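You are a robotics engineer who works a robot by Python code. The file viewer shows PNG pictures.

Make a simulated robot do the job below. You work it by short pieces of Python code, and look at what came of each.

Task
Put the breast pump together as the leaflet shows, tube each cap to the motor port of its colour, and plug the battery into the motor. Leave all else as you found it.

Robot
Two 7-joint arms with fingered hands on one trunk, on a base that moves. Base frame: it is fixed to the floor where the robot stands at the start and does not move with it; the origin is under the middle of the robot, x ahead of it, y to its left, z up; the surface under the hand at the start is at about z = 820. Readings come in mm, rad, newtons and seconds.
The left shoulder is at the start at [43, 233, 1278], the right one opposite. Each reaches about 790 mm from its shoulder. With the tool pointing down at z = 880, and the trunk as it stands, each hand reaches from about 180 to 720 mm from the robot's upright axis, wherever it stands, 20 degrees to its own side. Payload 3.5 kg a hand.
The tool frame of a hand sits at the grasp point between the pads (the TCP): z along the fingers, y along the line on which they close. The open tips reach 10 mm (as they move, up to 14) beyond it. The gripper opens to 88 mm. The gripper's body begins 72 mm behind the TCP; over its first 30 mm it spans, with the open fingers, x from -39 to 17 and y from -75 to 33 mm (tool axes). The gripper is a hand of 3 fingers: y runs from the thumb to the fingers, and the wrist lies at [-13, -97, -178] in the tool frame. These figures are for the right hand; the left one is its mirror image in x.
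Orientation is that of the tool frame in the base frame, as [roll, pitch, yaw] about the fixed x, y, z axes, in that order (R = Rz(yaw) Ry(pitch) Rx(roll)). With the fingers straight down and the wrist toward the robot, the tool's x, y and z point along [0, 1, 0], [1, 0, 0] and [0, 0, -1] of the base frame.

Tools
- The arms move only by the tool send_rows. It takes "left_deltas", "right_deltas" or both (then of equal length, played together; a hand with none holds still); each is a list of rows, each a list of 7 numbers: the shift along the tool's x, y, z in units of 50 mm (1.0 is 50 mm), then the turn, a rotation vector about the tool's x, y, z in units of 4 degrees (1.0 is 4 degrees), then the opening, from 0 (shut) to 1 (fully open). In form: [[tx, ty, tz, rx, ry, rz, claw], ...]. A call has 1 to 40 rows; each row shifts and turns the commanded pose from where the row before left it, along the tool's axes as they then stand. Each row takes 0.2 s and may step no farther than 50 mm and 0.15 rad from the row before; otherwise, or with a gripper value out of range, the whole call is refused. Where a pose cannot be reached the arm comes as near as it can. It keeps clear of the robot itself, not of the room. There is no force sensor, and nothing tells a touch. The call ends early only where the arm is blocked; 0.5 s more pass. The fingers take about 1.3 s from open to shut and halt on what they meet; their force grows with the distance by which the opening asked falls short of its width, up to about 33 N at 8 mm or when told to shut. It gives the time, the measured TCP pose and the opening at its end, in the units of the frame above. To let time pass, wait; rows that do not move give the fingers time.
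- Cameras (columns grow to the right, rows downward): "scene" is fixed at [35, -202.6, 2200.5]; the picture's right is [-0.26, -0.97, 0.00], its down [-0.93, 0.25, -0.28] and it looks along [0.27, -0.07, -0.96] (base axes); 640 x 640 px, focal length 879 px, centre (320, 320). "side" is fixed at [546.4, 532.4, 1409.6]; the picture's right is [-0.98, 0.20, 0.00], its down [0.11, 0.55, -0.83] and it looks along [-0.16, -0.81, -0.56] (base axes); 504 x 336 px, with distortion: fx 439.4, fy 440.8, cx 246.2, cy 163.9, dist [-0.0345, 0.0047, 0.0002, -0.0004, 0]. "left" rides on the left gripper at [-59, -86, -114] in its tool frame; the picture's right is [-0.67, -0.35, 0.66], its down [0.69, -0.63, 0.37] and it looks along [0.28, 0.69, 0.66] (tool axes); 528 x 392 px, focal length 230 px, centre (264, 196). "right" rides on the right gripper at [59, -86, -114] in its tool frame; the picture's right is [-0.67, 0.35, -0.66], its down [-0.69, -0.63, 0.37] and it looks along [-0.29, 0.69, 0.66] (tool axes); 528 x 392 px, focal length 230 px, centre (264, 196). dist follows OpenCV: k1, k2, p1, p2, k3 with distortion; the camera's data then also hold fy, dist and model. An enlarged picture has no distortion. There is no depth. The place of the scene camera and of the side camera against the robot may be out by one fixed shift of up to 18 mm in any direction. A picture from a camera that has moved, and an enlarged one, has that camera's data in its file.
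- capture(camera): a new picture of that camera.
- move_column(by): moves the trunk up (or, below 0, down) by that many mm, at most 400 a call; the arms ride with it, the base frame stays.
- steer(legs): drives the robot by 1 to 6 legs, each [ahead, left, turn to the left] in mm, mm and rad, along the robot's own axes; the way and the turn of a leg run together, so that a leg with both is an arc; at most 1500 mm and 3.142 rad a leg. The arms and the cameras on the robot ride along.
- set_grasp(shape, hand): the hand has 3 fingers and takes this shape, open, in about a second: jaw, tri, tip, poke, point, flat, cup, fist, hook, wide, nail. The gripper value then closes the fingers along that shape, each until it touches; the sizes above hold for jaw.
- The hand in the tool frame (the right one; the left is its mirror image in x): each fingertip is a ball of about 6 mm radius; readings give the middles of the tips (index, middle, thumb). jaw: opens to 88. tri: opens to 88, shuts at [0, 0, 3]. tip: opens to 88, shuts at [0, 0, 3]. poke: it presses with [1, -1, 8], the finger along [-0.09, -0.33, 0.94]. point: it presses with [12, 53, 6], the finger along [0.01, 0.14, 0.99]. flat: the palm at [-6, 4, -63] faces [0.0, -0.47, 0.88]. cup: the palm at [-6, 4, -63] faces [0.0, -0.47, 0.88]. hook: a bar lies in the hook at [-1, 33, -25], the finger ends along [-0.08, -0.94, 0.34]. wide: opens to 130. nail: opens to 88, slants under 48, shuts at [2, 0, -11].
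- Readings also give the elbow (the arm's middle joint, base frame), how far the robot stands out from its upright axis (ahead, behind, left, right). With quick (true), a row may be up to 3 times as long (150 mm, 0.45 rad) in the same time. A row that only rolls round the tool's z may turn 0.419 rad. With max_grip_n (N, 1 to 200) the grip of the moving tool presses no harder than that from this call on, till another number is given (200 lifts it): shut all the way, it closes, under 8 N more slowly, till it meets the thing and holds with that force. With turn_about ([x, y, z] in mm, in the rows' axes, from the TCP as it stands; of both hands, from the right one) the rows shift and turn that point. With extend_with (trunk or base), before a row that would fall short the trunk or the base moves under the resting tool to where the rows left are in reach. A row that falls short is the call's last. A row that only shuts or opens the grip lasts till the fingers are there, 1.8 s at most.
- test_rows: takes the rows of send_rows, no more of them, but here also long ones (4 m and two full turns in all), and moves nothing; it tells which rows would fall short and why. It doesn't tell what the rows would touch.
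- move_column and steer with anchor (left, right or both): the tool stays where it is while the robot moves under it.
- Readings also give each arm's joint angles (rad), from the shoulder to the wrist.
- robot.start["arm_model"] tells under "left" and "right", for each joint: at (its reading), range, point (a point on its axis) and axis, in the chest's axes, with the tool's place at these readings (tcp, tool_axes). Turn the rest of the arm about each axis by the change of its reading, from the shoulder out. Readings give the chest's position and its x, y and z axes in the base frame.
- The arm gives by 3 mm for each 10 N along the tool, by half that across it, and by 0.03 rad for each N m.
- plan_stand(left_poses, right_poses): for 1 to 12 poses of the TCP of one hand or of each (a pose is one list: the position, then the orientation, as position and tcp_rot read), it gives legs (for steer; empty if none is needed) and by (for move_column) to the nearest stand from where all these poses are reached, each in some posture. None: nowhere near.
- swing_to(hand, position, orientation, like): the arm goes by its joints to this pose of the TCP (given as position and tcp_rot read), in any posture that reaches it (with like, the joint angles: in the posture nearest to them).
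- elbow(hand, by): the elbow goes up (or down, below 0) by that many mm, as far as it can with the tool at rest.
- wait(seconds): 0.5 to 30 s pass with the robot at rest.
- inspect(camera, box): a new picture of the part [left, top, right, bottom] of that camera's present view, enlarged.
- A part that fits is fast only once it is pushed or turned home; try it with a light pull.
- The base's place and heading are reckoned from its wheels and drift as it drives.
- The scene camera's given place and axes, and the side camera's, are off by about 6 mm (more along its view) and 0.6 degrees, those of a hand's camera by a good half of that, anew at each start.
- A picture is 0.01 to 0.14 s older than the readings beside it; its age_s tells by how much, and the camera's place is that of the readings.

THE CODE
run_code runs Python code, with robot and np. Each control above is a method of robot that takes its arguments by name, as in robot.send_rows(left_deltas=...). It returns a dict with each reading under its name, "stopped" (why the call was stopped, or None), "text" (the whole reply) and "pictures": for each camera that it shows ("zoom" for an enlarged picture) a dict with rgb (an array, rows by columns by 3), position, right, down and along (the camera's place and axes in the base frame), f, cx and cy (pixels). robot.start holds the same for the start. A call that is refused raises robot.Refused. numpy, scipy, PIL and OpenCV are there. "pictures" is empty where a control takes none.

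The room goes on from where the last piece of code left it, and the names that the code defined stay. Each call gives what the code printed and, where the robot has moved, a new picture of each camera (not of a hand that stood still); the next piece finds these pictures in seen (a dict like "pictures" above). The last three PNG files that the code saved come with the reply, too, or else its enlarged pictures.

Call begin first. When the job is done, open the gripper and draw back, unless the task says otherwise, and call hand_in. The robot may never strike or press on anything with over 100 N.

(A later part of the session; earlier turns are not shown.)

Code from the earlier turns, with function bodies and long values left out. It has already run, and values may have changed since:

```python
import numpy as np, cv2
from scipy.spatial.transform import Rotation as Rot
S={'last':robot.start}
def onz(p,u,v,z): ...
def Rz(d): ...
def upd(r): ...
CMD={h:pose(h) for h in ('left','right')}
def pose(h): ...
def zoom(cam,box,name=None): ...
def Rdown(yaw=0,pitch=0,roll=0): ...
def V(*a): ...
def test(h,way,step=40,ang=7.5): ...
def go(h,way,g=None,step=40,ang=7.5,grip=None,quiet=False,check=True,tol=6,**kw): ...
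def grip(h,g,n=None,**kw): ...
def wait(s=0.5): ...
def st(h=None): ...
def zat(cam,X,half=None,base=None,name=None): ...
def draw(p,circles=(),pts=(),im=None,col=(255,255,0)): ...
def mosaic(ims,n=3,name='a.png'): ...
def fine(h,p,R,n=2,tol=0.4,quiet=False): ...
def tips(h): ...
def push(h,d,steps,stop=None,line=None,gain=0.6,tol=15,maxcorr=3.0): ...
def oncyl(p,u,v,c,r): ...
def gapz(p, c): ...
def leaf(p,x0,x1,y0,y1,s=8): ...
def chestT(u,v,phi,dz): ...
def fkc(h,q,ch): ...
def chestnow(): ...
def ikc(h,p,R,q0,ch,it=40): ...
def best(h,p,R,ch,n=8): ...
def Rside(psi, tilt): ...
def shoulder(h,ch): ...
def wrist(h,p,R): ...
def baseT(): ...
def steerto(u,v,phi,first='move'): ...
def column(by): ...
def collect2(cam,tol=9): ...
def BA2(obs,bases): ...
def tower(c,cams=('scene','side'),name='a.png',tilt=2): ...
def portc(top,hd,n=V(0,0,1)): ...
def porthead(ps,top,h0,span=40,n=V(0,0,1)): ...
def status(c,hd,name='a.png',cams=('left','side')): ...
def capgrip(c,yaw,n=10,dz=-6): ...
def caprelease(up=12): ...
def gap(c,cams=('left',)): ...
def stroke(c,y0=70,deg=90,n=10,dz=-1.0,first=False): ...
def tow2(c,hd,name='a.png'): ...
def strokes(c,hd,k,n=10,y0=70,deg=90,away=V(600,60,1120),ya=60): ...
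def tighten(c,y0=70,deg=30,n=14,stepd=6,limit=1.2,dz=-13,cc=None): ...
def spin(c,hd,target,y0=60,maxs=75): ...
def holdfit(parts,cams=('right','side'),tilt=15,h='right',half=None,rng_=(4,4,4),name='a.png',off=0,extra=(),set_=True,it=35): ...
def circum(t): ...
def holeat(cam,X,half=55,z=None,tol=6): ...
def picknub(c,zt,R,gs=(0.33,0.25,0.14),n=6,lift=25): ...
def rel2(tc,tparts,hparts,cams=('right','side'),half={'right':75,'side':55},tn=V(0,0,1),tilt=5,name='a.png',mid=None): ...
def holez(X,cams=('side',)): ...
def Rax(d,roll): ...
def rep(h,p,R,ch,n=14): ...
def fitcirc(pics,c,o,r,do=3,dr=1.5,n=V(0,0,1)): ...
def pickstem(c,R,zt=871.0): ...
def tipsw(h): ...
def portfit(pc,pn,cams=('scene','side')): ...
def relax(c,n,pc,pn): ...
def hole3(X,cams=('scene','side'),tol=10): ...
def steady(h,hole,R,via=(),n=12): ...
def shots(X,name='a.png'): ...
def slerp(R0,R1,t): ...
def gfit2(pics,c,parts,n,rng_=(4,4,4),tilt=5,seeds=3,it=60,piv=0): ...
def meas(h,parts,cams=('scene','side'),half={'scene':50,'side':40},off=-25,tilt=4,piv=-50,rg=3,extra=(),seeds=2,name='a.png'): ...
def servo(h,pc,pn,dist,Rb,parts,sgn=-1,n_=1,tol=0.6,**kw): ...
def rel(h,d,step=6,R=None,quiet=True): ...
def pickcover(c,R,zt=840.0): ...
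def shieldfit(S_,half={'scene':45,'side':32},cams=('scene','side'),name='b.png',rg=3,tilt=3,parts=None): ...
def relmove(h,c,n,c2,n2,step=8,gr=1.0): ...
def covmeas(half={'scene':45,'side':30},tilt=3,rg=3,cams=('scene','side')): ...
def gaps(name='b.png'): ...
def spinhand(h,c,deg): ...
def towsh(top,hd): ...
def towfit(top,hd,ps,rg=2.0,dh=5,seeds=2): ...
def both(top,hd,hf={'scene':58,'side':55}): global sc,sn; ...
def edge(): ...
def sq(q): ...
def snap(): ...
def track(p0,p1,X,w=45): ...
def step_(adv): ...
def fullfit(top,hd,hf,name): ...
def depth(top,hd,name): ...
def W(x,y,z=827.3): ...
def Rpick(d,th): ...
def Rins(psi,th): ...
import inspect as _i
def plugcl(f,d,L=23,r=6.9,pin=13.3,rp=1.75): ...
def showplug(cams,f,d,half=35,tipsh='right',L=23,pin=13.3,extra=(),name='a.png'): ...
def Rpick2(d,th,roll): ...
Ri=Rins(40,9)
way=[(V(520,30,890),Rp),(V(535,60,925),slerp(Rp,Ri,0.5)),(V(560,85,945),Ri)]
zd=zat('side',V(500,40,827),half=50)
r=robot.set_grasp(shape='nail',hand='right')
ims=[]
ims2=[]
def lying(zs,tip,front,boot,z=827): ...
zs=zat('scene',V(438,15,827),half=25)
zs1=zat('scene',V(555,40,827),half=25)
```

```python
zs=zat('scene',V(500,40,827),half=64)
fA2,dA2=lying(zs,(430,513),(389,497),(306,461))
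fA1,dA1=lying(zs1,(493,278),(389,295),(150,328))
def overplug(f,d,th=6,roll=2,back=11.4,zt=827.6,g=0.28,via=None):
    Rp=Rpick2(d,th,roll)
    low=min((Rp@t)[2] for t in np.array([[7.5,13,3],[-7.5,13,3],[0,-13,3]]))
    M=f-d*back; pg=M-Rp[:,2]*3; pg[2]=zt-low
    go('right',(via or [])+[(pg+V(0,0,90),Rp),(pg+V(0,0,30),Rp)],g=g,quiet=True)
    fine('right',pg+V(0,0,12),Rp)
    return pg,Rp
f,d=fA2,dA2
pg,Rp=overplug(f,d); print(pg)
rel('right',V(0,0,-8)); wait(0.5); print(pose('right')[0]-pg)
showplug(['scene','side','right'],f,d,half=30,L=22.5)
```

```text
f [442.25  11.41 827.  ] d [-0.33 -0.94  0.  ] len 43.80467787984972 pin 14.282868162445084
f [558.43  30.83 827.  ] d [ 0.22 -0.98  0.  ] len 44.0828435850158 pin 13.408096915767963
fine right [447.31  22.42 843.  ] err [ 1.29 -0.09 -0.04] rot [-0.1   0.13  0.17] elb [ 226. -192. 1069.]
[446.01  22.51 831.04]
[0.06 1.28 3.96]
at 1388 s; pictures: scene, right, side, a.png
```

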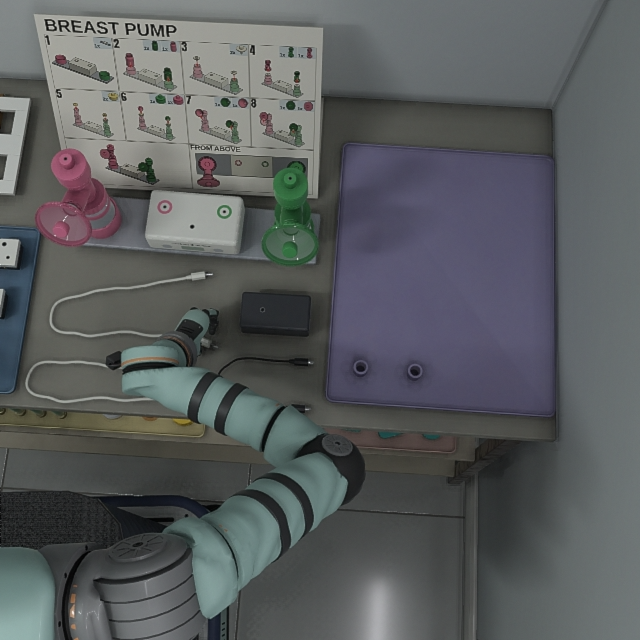

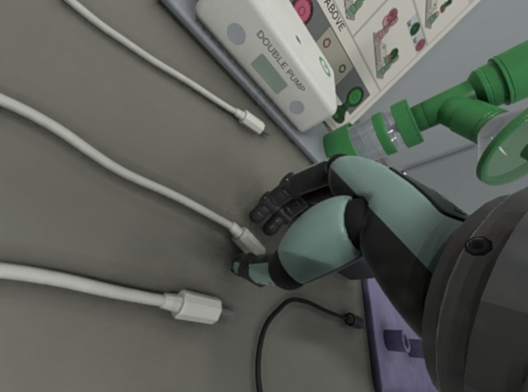

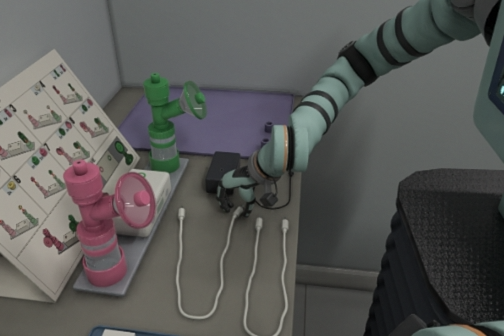

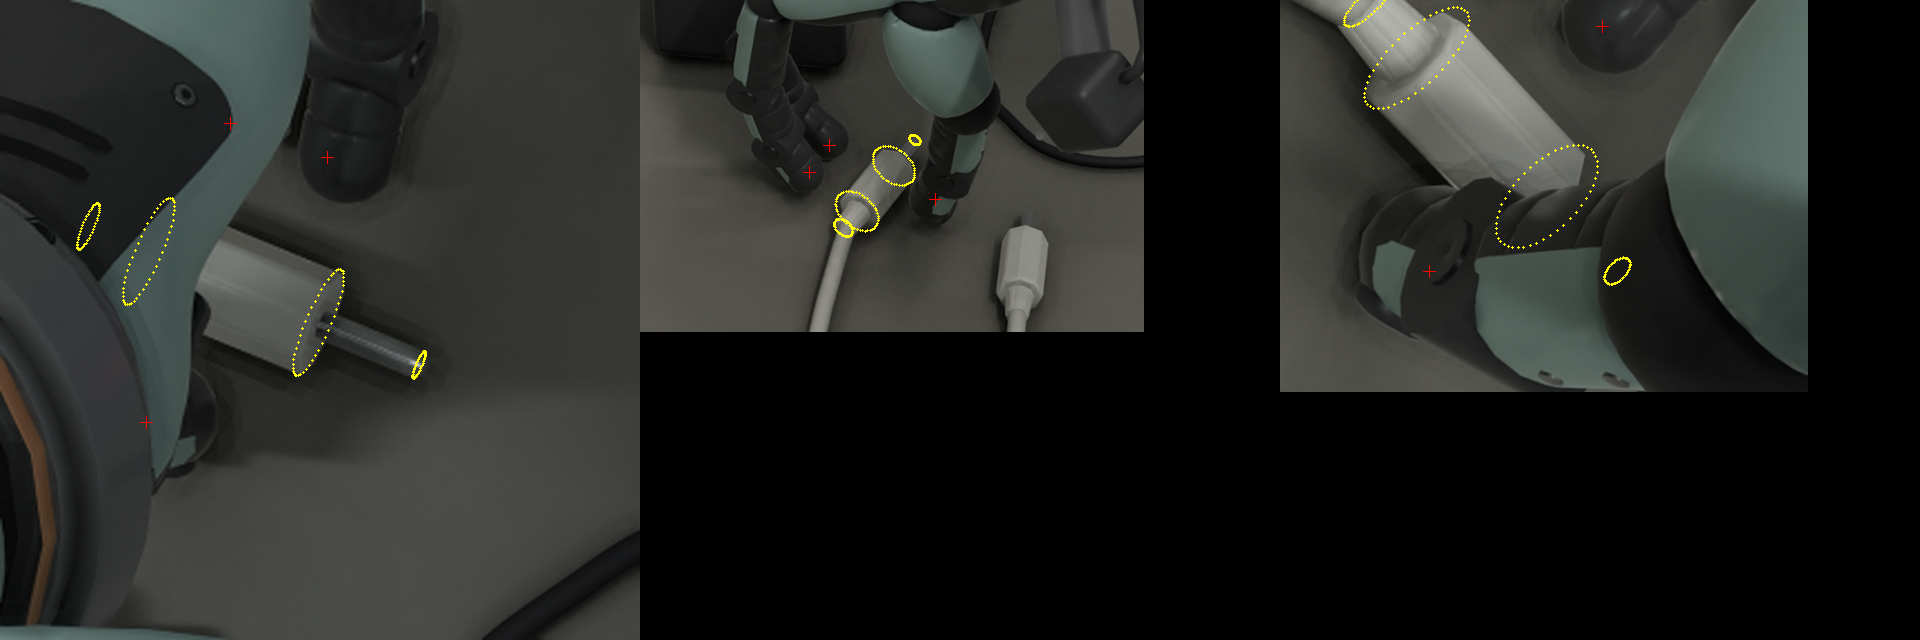

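```python
rel('right',d*0.9); rel('right',V(0,0,-4.7)); wait(0.5); print(CMD['right'][0]-pg,pose('right')[0]-pg)
grip('right',0.0,6); wait(0.5); print(S['last']['right_width'],tips('right').ravel(),pose('right')[0])
rel('right',V(0,0,6),step=4); ims=[draw(zoom('right',[215,205,295,275]))]
for n in (12,20,33):
    grip('right',0.0,n); wait(1.5); print(n,S['last']['right_width'],tips('right').ravel(),pose('right')[0])
    ims.append(draw(zoom('right',[215,205,295,275])))
    if S['last']['right_width']<2: break
wait(3); print(S['last']['right_width'],tips('right').ravel()); ims.append(draw(zoom('right',[215,205,295,275])))
mosaic(ims,3,'b.png')
```

```text
[ 1.   -0.94 -0.74] [0.82 0.06 0.46]
right [446.8   22.66 831.6 ] err [-0.21  1.09  1.3 ] rot [ 0.07  0.03 -0.01] w 7.5 elb [ 223. -190. 1067.]
6.3 [  8.2   7.4   2.7  -7.1   8.6   3.1   0.1 -12.5   2.7] [446.83  22.57 831.7 ]
right [444.88  22.08 836.4 ] err [-2.13  0.52  0.1 ] rot [ 0.07  0.03 -0.01] w 4.9 elb [ 230. -189. 1070.]
12 4.2 [  8.2   6.5   4.9  -6.4   7.8   4.2   0.1 -12.5   2.7] [444.88  22.08 836.3 ]
right [444.84  22.18 836.3 ] err [-2.17  0.61  0.  ] rot [ 0.07  0.03 -0.01] w 3.7 elb [ 230. -189. 1070.]
20 3.5 [  2.1   4.8   3.5  -6.2   4.5   3.5  -0.9 -12.9   3.9] [444.88  22.08 836.3 ]
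right [444.84  22.18 836.6 ] err [-2.17  0.61  0.3 ] rot [ 0.07  0.03 -0.01] w 1.9 elb [ 230. -189. 1070.]
33 0.0 [ 4.8 -6.9 -1.5 -7.3  5.4  4.3 -2.3  3.6 -0.6] [444.88  22.08 836.5 ]
0.0 [ 7.2 -2.   2.2 -7.4  4.1  3.6 -1.2  2.7 -0.2]
at 1402 s; pictures: scene, right, side, b.png
```

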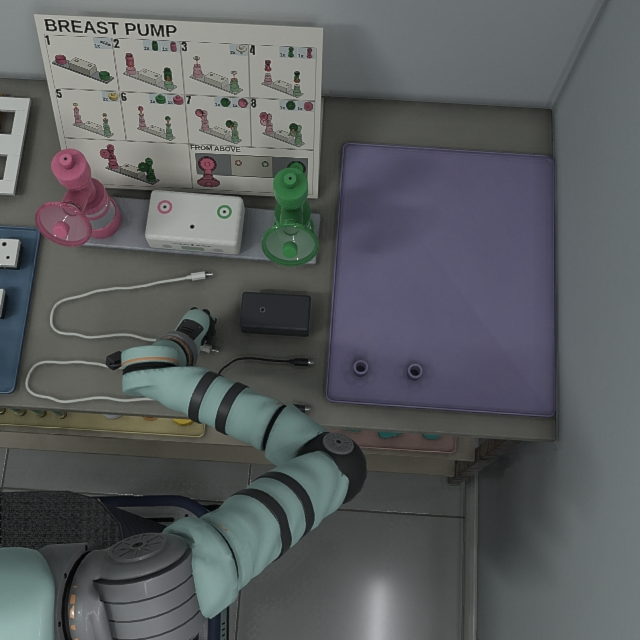

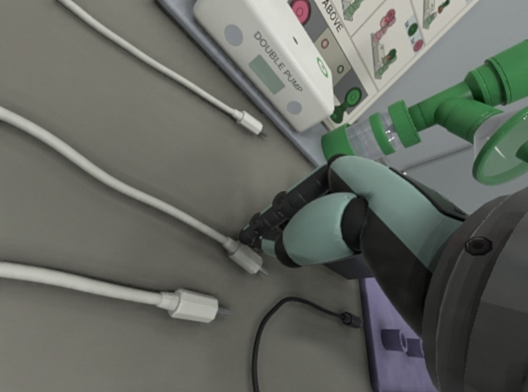

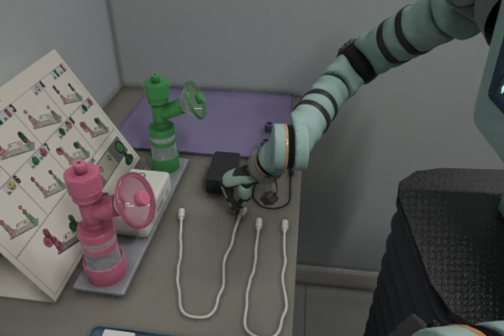

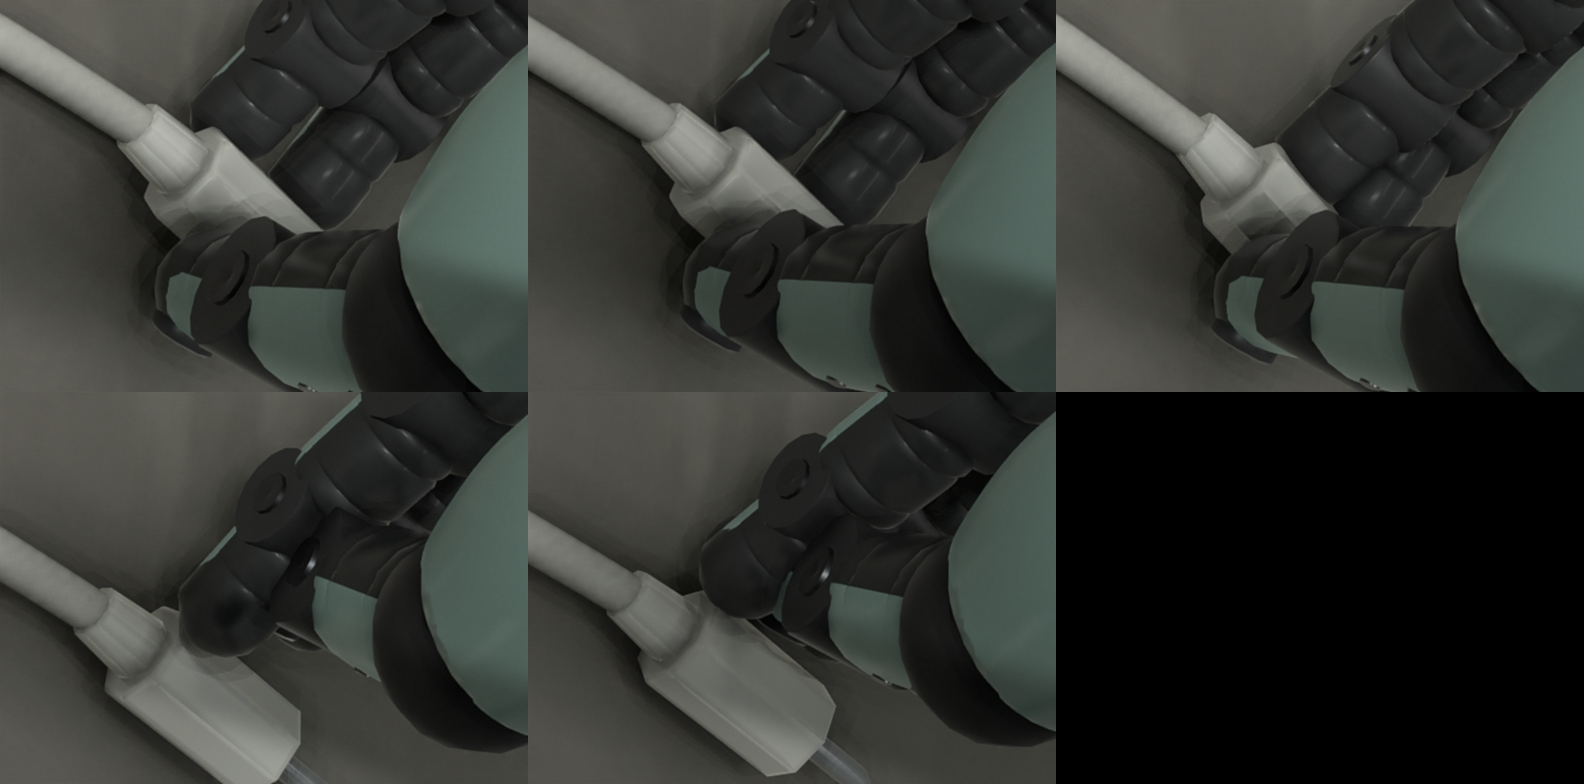

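```python
rel('right',V(0,0,40),step=15); grip('right',0.28,6)
go('right',[(V(450,-40,930),Rdown(0)),(V(450,-170,960),Rdown(0))],quiet=True); wait(0.5)
zs=zat('scene',V(435,15,827),half=25); zf=zat('scene',V(470,140,827),half=110)
mosaic([draw(zs),draw(zf)],2,'a.png')
```

```text
right [445.52  23.27 877.9 ] err [-1.49  1.7   1.6 ] rot [ 0.07  0.03 -0.01] w 23.4 elb [ 229. -194. 1077.]
at 1409 s; pictures: scene, right, side, a.png
```

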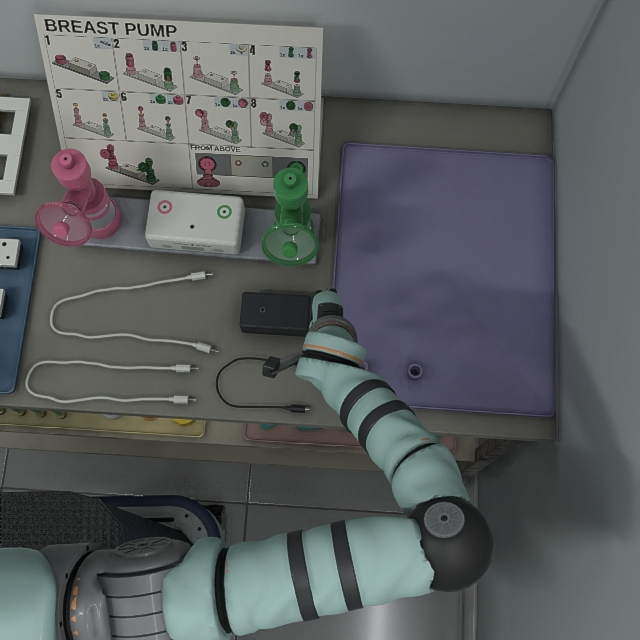

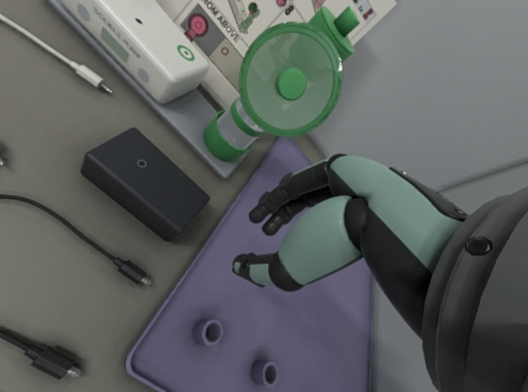

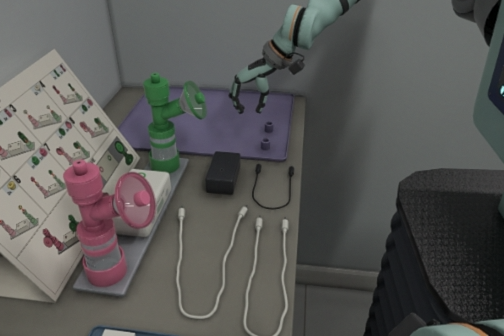

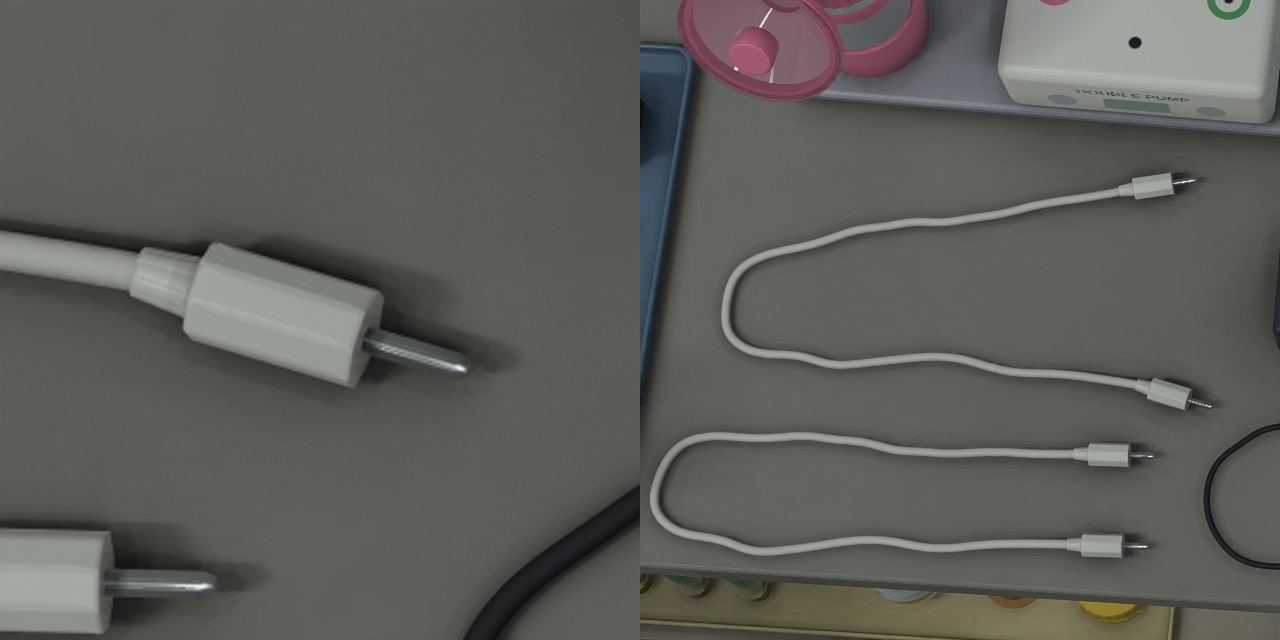

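```python
f,d=lying(zs,(471,368),(368,339),(137,271))
pg,Rp=overplug(f,d,back=10.8)
rel('right',V(0,0,-8)); rel('right',V(0,0,-4.7)); wait(0.5); print(CMD['right'][0]-pg,pose('right')[0]-pg)
grip('right',0.0,4); wait(0.5); print(S['last']['right_width'],tips('right').ravel(),pose('right')[0])
ims=[draw(zoom('right',[215,205,295,275]))]
rel('right',V(0,0,8),step=4); ims.append(draw(zoom('right',[215,205,295,275])))
p,R=CMD['right']; go('right',(V(488,25,p[2]),Rz(13)@R),step=10,quiet=True); ims.append(draw(zoom('right',[215,205,295,275])))
print(S['last']['right_width'],tips('right').ravel())
rel('right',V(0,0,-7.5),step=4); grip('right',0.28,4)
rel('right',V(0,0,50),step=20); go('right',(V(470,-130,940),Rdown(0)),quiet=True); wait(0.5)
mosaic(ims,3,'b.png')
zs=zat('scene',V(488,20,827),half=25,name='a.png')
```

```text
f [433.77   9.14 827.  ] d [-0.22 -0.98  0.  ] len 43.91668479436418 pin 13.482569597661193
fine right [435.08  20.08 844.7 ] err [-1.02  0.08  1.66] rot [ 0.13 -0.12 -0.11] elb [ 225. -209. 1088.]
[-1.02  0.08  0.96] [ 2.09 -2.1  -1.14]
right [438.19  17.9  830.1 ] err [ 3.11 -2.18 -1.9 ] rot [0. 0. 0.] w 7.0 elb [ 225. -207. 1083.]
8.5 [  7.5   8.7   3.5  -6.5  10.3   3.1   0.  -11.4   3.1] [438.29  17.93 829.8 ]
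8.5 [  7.5   8.7   3.5  -6.5  10.3   3.1  -1.5 -12.5   2.4]
right [489.87  23.04 831.2 ] err [ 1.87 -1.96 -1.3 ] rot [-0.   -0.23 -0.14] w 27.1 elb [ 249. -204. 1105.]
at 1423 s; pictures: scene, right, side, b.png, a.png
```

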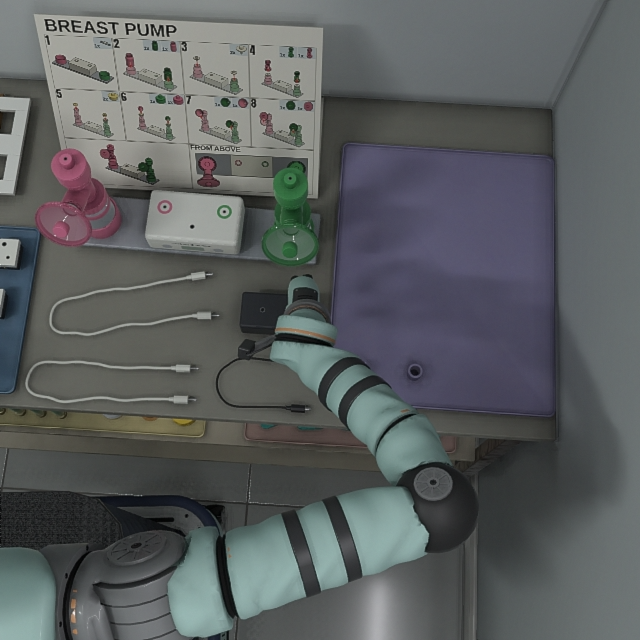

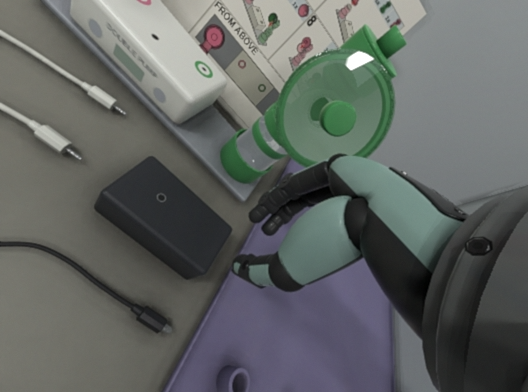

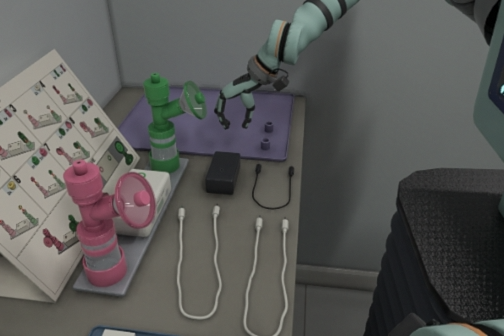

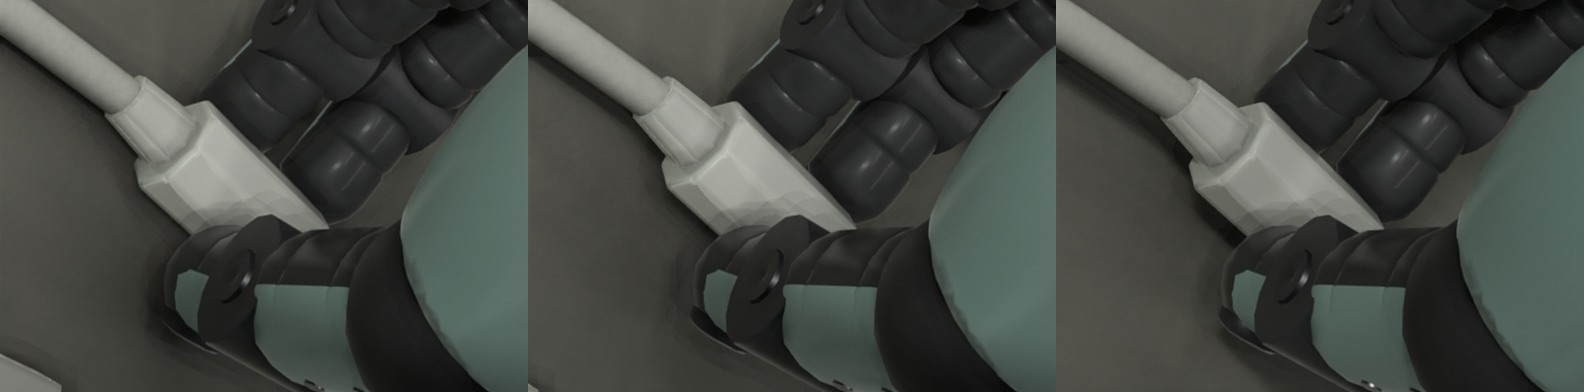

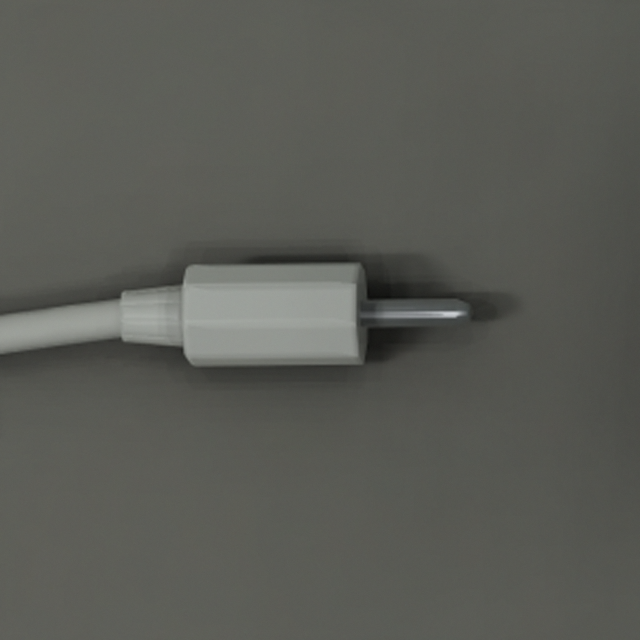

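```python
f,d=lying(zs,(472,312),(364,313),(121,317))
upd(robot.set_grasp(shape='nail',hand='right')); grip('right',0.26,5); print(tips('right'))
Rp=Rpick(d,0); t=tips('right'); mid=(t[0]+t[2])/2
M=f-d*12; M[2]=828.5; pg=M-Rp@mid; print(pg)
go('right',[(pg+V(0,-30,110),Rp),(pg+V(0,0,30),Rp)],quiet=True); fine('right',pg+V(0,0,12),Rp)
push('right',V(0,0,-1),[7,2,1.5,1.5,1.2,1.2,1.2,1.2],stop=1.8)
print(tipsw('right'))
showplug(['scene','side','right'],f,d,half=30,L=22.5)
```

```text
f [490.09  13.85 827.  ] d [ 0.08 -1.    0.  ] len 44.22306689791408 pin 13.610038112580721
right [ 473.4  -133.36  939.8 ] err [ 3.4  -3.36 -0.2 ] rot [ 0.4  -0.09  0.2 ] w 23.6 elb [ 174. -302. 1255.]
[[  1.9  16.4 -11. ]
 [ -7.1  -3.  -39.7]
 [  1.2 -18.1 -10.7]]
[490.08  24.34 817.65]
fine right [490.94  26.29 828.1 ] err [ 0.86  1.95 -1.55] rot [ 0.01  0.55 -0.35] elb [ 241. -215. 1114.]
meas [489.55  26.01 822.5 ] lag 1.4 side [-1.39 -0.28  0.  ] rot [ 0.01 -0.11 -0.  ] w 23.6 tipz [-11.  -39.7 -10.7]
meas [491.63  24.94 819.4 ] lag 0.3 side [ 0.69 -1.35  0.  ] rot [ 0.06 -0.05 -0.06] w 23.6 tipz [-11.  -39.7 -10.7]
meas [491.34  26.96 818.3 ] lag 0.7 side [0.4  0.67 0.  ] rot [ 0.07 -0.11  0.06] w 23.6 tipz [-11.  -39.7 -10.7]
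meas [491.83  26.18 816.6 ] lag 0.5 side [ 0.89 -0.11  0.  ] rot [ 0.18 -0.1   0.06] w 23.6 tipz [-11.  -39.7 -10.7]
meas [491.63  26.43 816.2 ] lag 1.3 side [0.69 0.14 0.  ] rot [ 0.07 -0.22  0.06] w 23.6 tipz [-11.  -39.7 -10.7]
meas [492.05  27.64 814.7 ] lag 1.0 side [1.11 1.35 0.  ] rot [ 0.19 -0.22  0.06] w 23.7 tipz [-11.  -39.7 -10.7]
meas [492.14  27.67 814.6 ] lag 2.1 side [1.21 1.38 0.  ] rot [ 0.19 -0.22  0.06] w 23.5 tipz [-11.  -39.7 -10.7]
[array([508.41,  30.8 , 825.52]), array([489.94,  20.22, 854.29]), array([474.07,  27.43, 825.41])]
at 1433 s; pictures: scene, right, side, a.png
```

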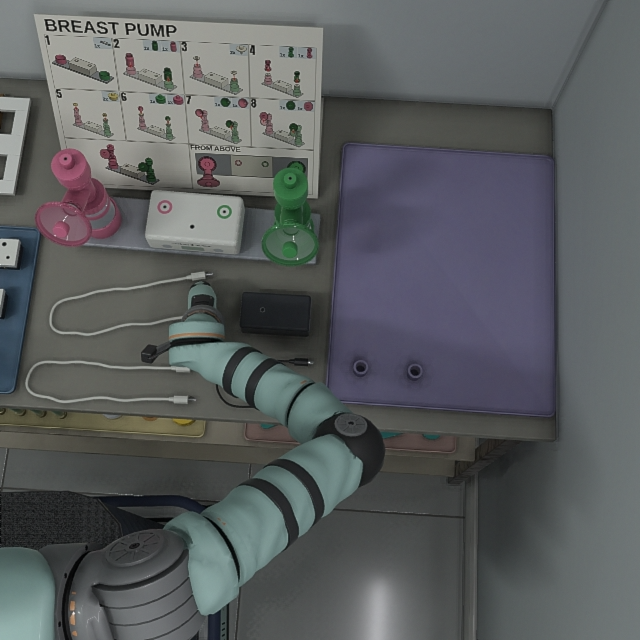

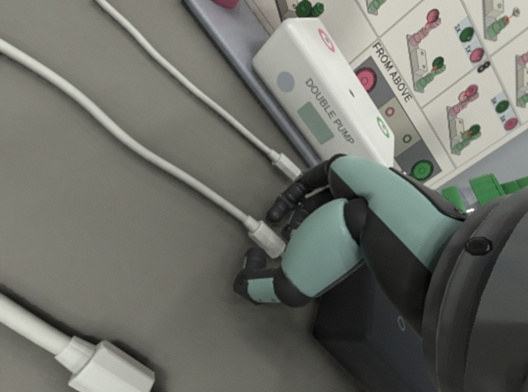

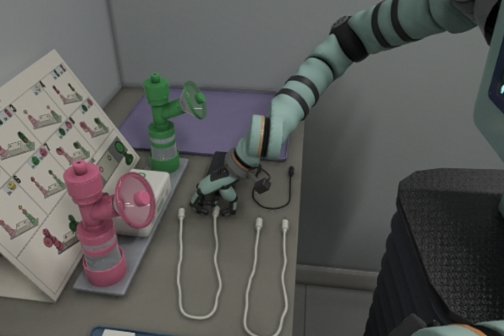

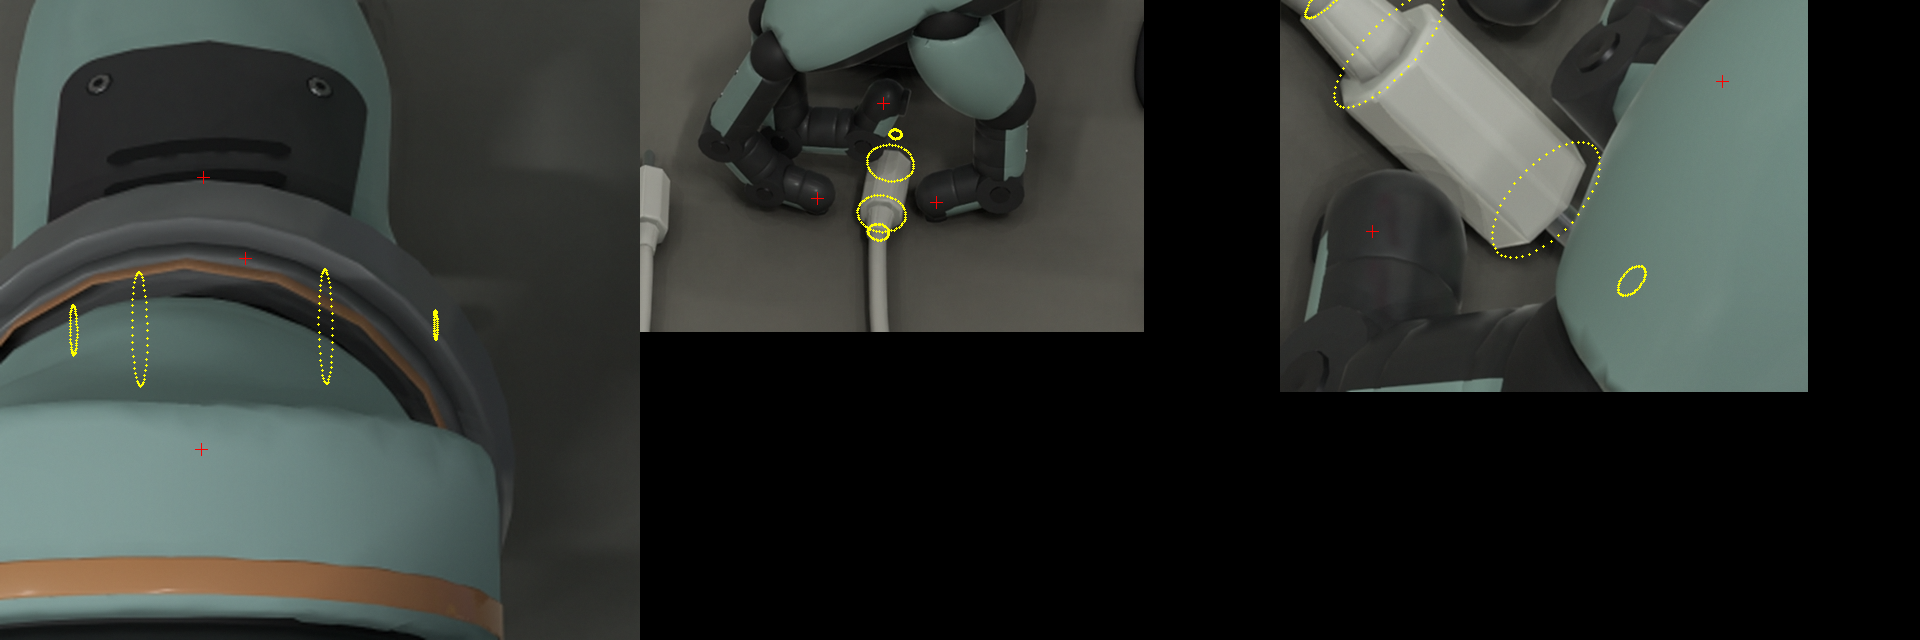

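```python
rel('right',V(-0.5,-1.5,2.2)); wait(0.5); print(tipsw('right'))
ZB=[215,195,315,285]
ims=[draw(zoom('right',ZB))]
grip('right',0.0,5); wait(0.5); print(S['last']['right_width'],tips('right').ravel(),pose('right')[0]); ims.append(draw(zoom('right',ZB)))
rel('right',V(0,0,8),step=8); ims.append(draw(zoom('right',ZB))); print(S['last']['right_width'],tips('right').ravel(),pose('right')[0])
wait(4); ims.append(draw(zoom('right',ZB))); print(S['last']['right_width'],tips('right').ravel(),pose('right')[0])
mosaic(ims,2,'b.png')
showplug(['side'],f+V(0,0,8),d,half=30,L=22.5)
```

```text
[array([508.69,  28.39, 826.6 ]), array([488.02,  17.6 , 856.1 ]), array([472.16,  24.76, 827.2 ])]
right [490.27  24.88 816.  ] err [-0.17  0.09  1.3 ] rot [ 0.07 -0.22  0.06] w 7.9 elb [ 245. -214. 1110.]
7.4 [  2.6   8.2 -10.   -7.1  -3.  -48.    2.1 -13.4 -12.3] [490.37  24.92 816.1 ]
7.4 [  2.6   8.2 -10.   -7.1  -3.  -48.    2.1 -13.4 -12.3] [491.18  23.83 823.3 ]
7.4 [  2.6   8.2 -10.   -7.1  -3.  -48.    2.1 -13.4 -12.3] [491.18  23.83 823.3 ]
at 1441 s; pictures: scene, right, side, b.png, a.png
```

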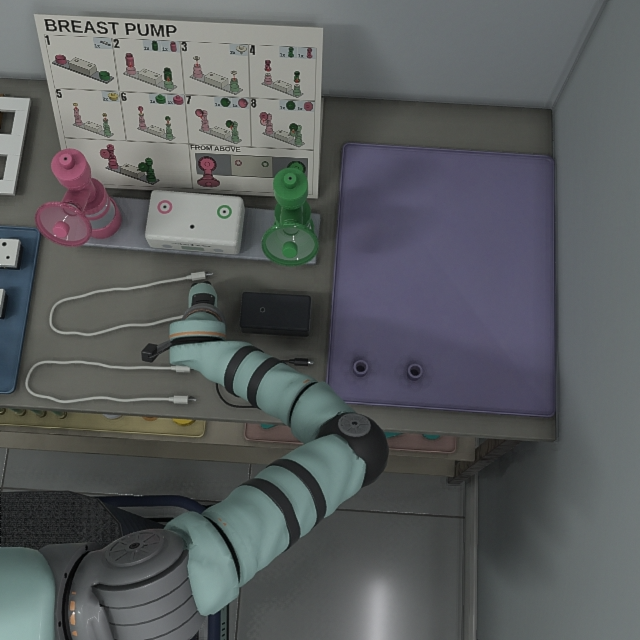

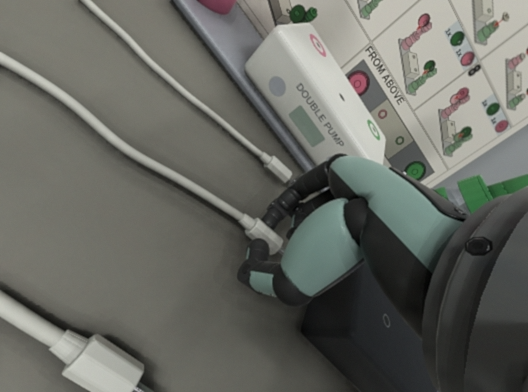

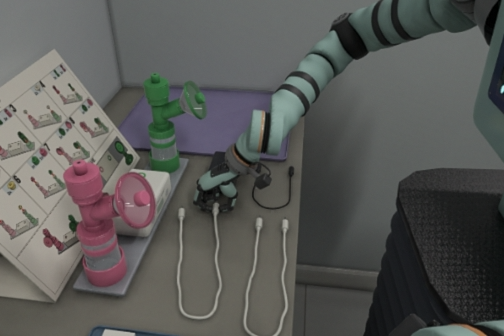

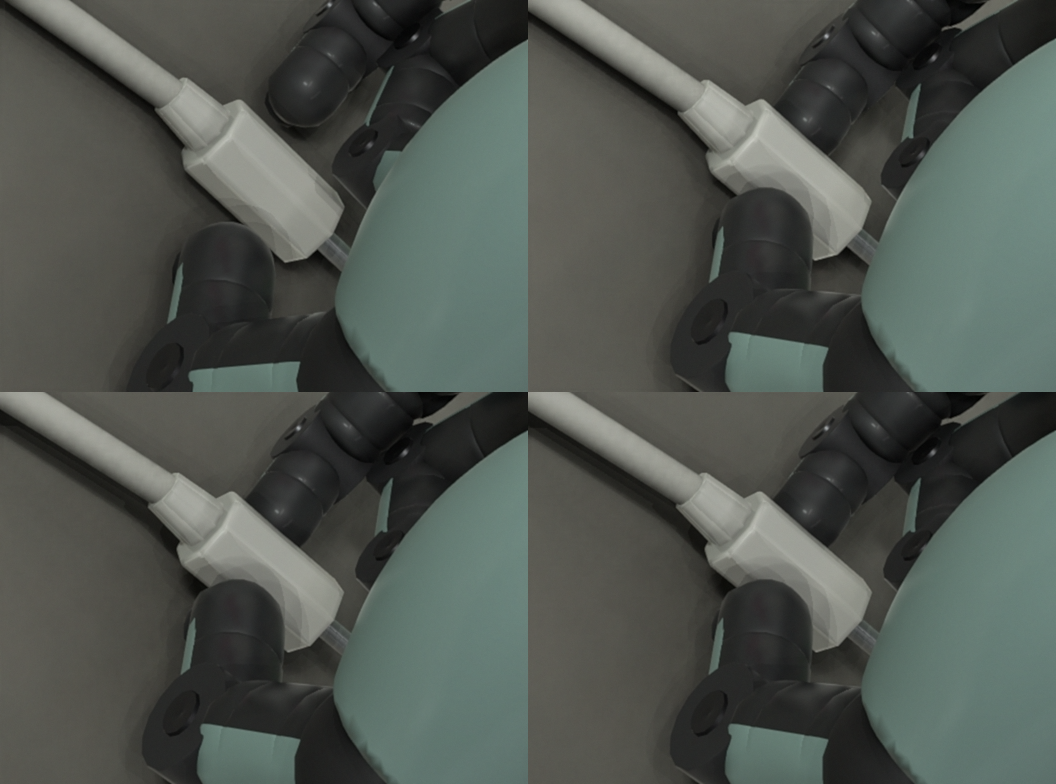

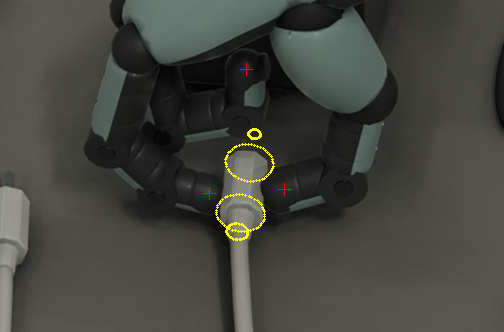

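```python
def rotabout(h,c,axis,deg,shift=(0,0,0),ang=4,step=10):
    p,R=CMD[h]; n=max(1,int(np.ceil(abs(deg)/7))); way=[]
    for i in range(1,n+1):
        A=Rot.from_rotvec(np.array(axis,float)/np.linalg.norm(axis)*np.radians(deg*i/n)).as_matrix()
        way.append((c+A@(p-c)+np.array(shift,float)*i/n,A@R))
    return go(h,way,step=step,ang=ang,quiet=True,check=False,tol=15)
def Mid(h='right'):
    t=tips(h); return CMD[h][0]+CMD[h][1]@((t[0]+t[2])/2)
rel('right',V(0,10,45),step=8); ims=[draw(zoom('right',ZB))]
for i in range(3):
    rotabout('right',Mid(),CMD['right'][1][:,1],15,shift=(0,5,3)); print(S['last']['right_width'],tips('right').ravel(),Mid())
    ims.append(draw(zoom('right',ZB)))
    if S['last']['right_width']<4: break
wait(3); ims.append(draw(zoom('right',ZB)))
mosaic(ims,3,'b.png')
```

```text
7.4 [  2.6   8.2 -10.   -7.1  -3.  -48.    2.1 -13.4 -12.3] [487.77  41.93 881.88]
7.4 [  2.6   8.2 -10.   -7.1  -3.  -48.    2.1 -13.4 -12.3] [487.77  46.93 884.88]
7.4 [  2.6   8.2 -10.   -7.1  -3.  -48.    2.1 -13.4 -12.3] [487.77  51.93 887.88]
at 1453 s; pictures: scene, right, side, b.png
```

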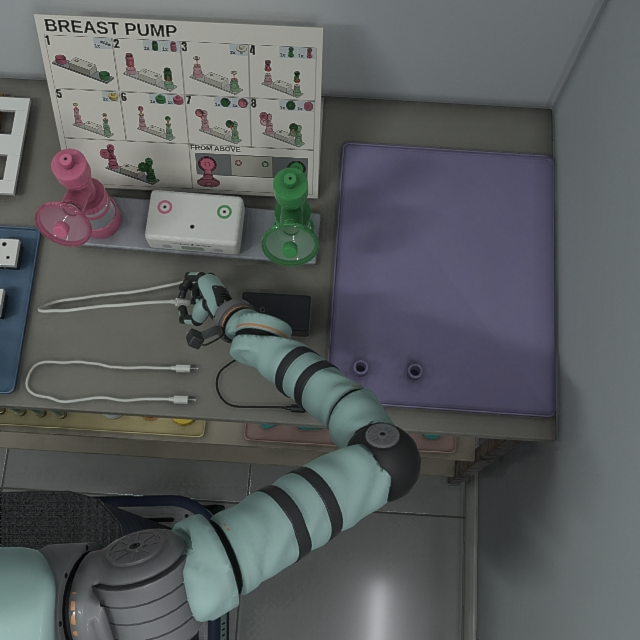

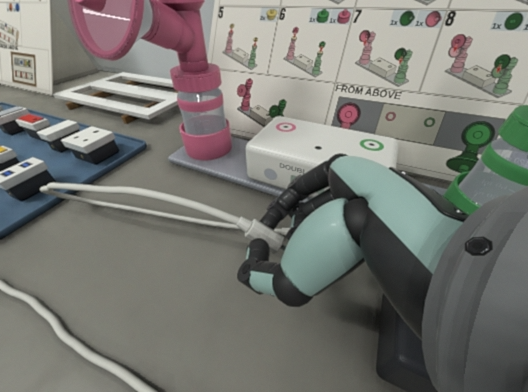

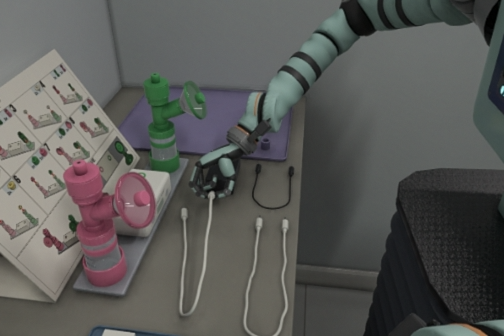

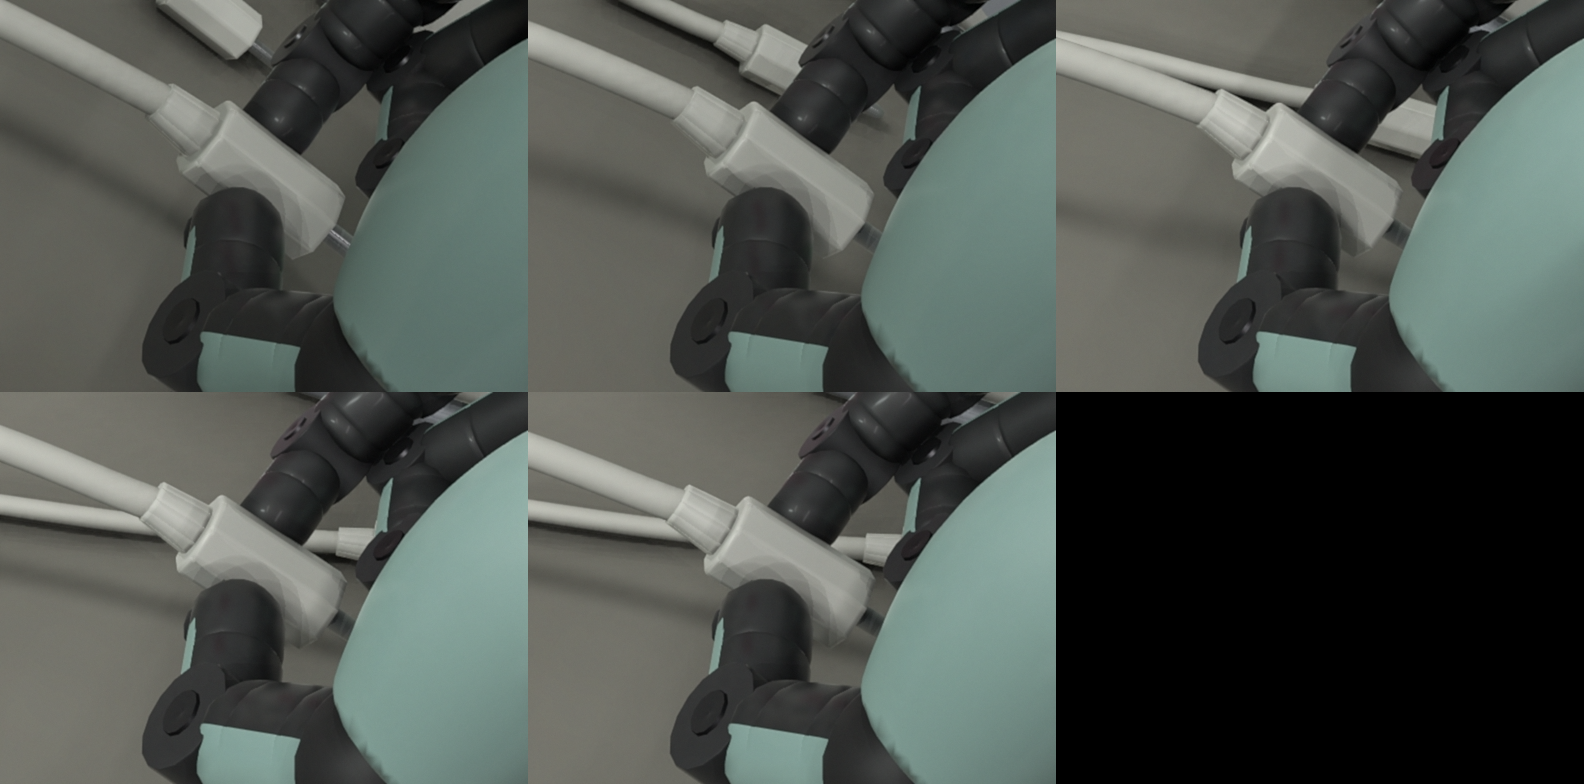

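```python
tm=(tips('right')[0]+tips('right')[2])/2
def atM(M,R): return (np.array(M,float)-R@tm,R)
for psi in (30,45,60,75):
    for th in (-12,5):
        print(psi,th,end=' '); print(rep('right',*atM(V(641,211,1080),Rins(psi,th))))
print(pose('right')[1])
way=[atM(V(460,45,930),Rins(92,40)),atM(V(440,35,990),Rins(85,25))]
print(test('right',way)); ims=[]
for w in way:
    go('right',w,step=10,ang=3,quiet=True); print(S['last']['right_width'],tips('right').ravel(),Mid()); ims.append(draw(zoom('right',ZB)))
mosaic(ims,3,'b.png')
```

```text
30 -12 Traceback (most recent call last):
  File "code245", line 6, in <module>
    print(psi,th,end=' '); print(rep('right',*atM(V(641,211,1080),Rins(psi,th))))
                                 ~~~^^^^^^^^^^^^^^^^^^^^^^^^^^^^^^^^^^^^^^^^^^^^
TypeError: rep() missing 1 required positional argument: 'ch'
at 1453 s; pictures: none, as the robot has not moved
```

```python
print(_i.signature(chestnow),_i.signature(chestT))
ch=chestnow()
for psi in (30,45,60,75):
    for th in (-12,5):
        print(psi,th,end=' '); print(rep('right',*atM(V(641,211,1080),Rins(psi,th)),ch))
print(pose('right')[1])
way=[atM(V(460,45,930),Rins(92,40)),atM(V(440,35,990),Rins(85,25))]
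print(test('right',way)); ims=[]
```

```text
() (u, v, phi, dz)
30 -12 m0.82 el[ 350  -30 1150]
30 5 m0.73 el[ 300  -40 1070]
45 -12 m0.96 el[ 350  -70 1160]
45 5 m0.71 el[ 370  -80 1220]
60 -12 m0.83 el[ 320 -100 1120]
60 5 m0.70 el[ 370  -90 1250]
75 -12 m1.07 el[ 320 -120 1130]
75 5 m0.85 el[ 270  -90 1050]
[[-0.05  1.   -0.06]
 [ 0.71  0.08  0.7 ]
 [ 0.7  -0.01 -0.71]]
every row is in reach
at 1457 s; pictures: scene, side
```

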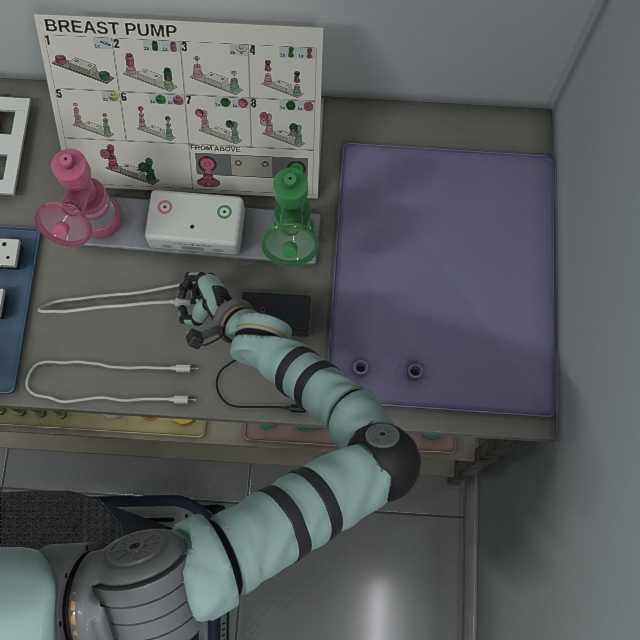

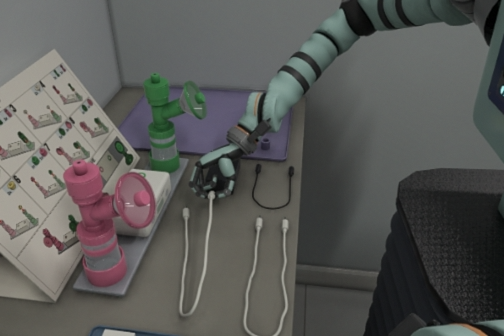

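```python
ims=[]
for w in way:
    go('right',w,step=10,ang=3,quiet=True); print(S['last']['right_width'],tips('right').ravel(),Mid()); ims.append(draw(zoom('right',ZB)))
mosaic(ims,3,'b.png')
```

```text
7.4 [  2.6   8.2 -10.   -7.1  -3.  -48.    2.1 -13.4 -12.3] [460.  45. 930.]
7.4 [  2.6   8.2 -10.   -7.1  -3.  -48.    2.1 -13.4 -12.3] [440.  35. 990.]
at 1467 s; pictures: scene, right, side, b.png
```

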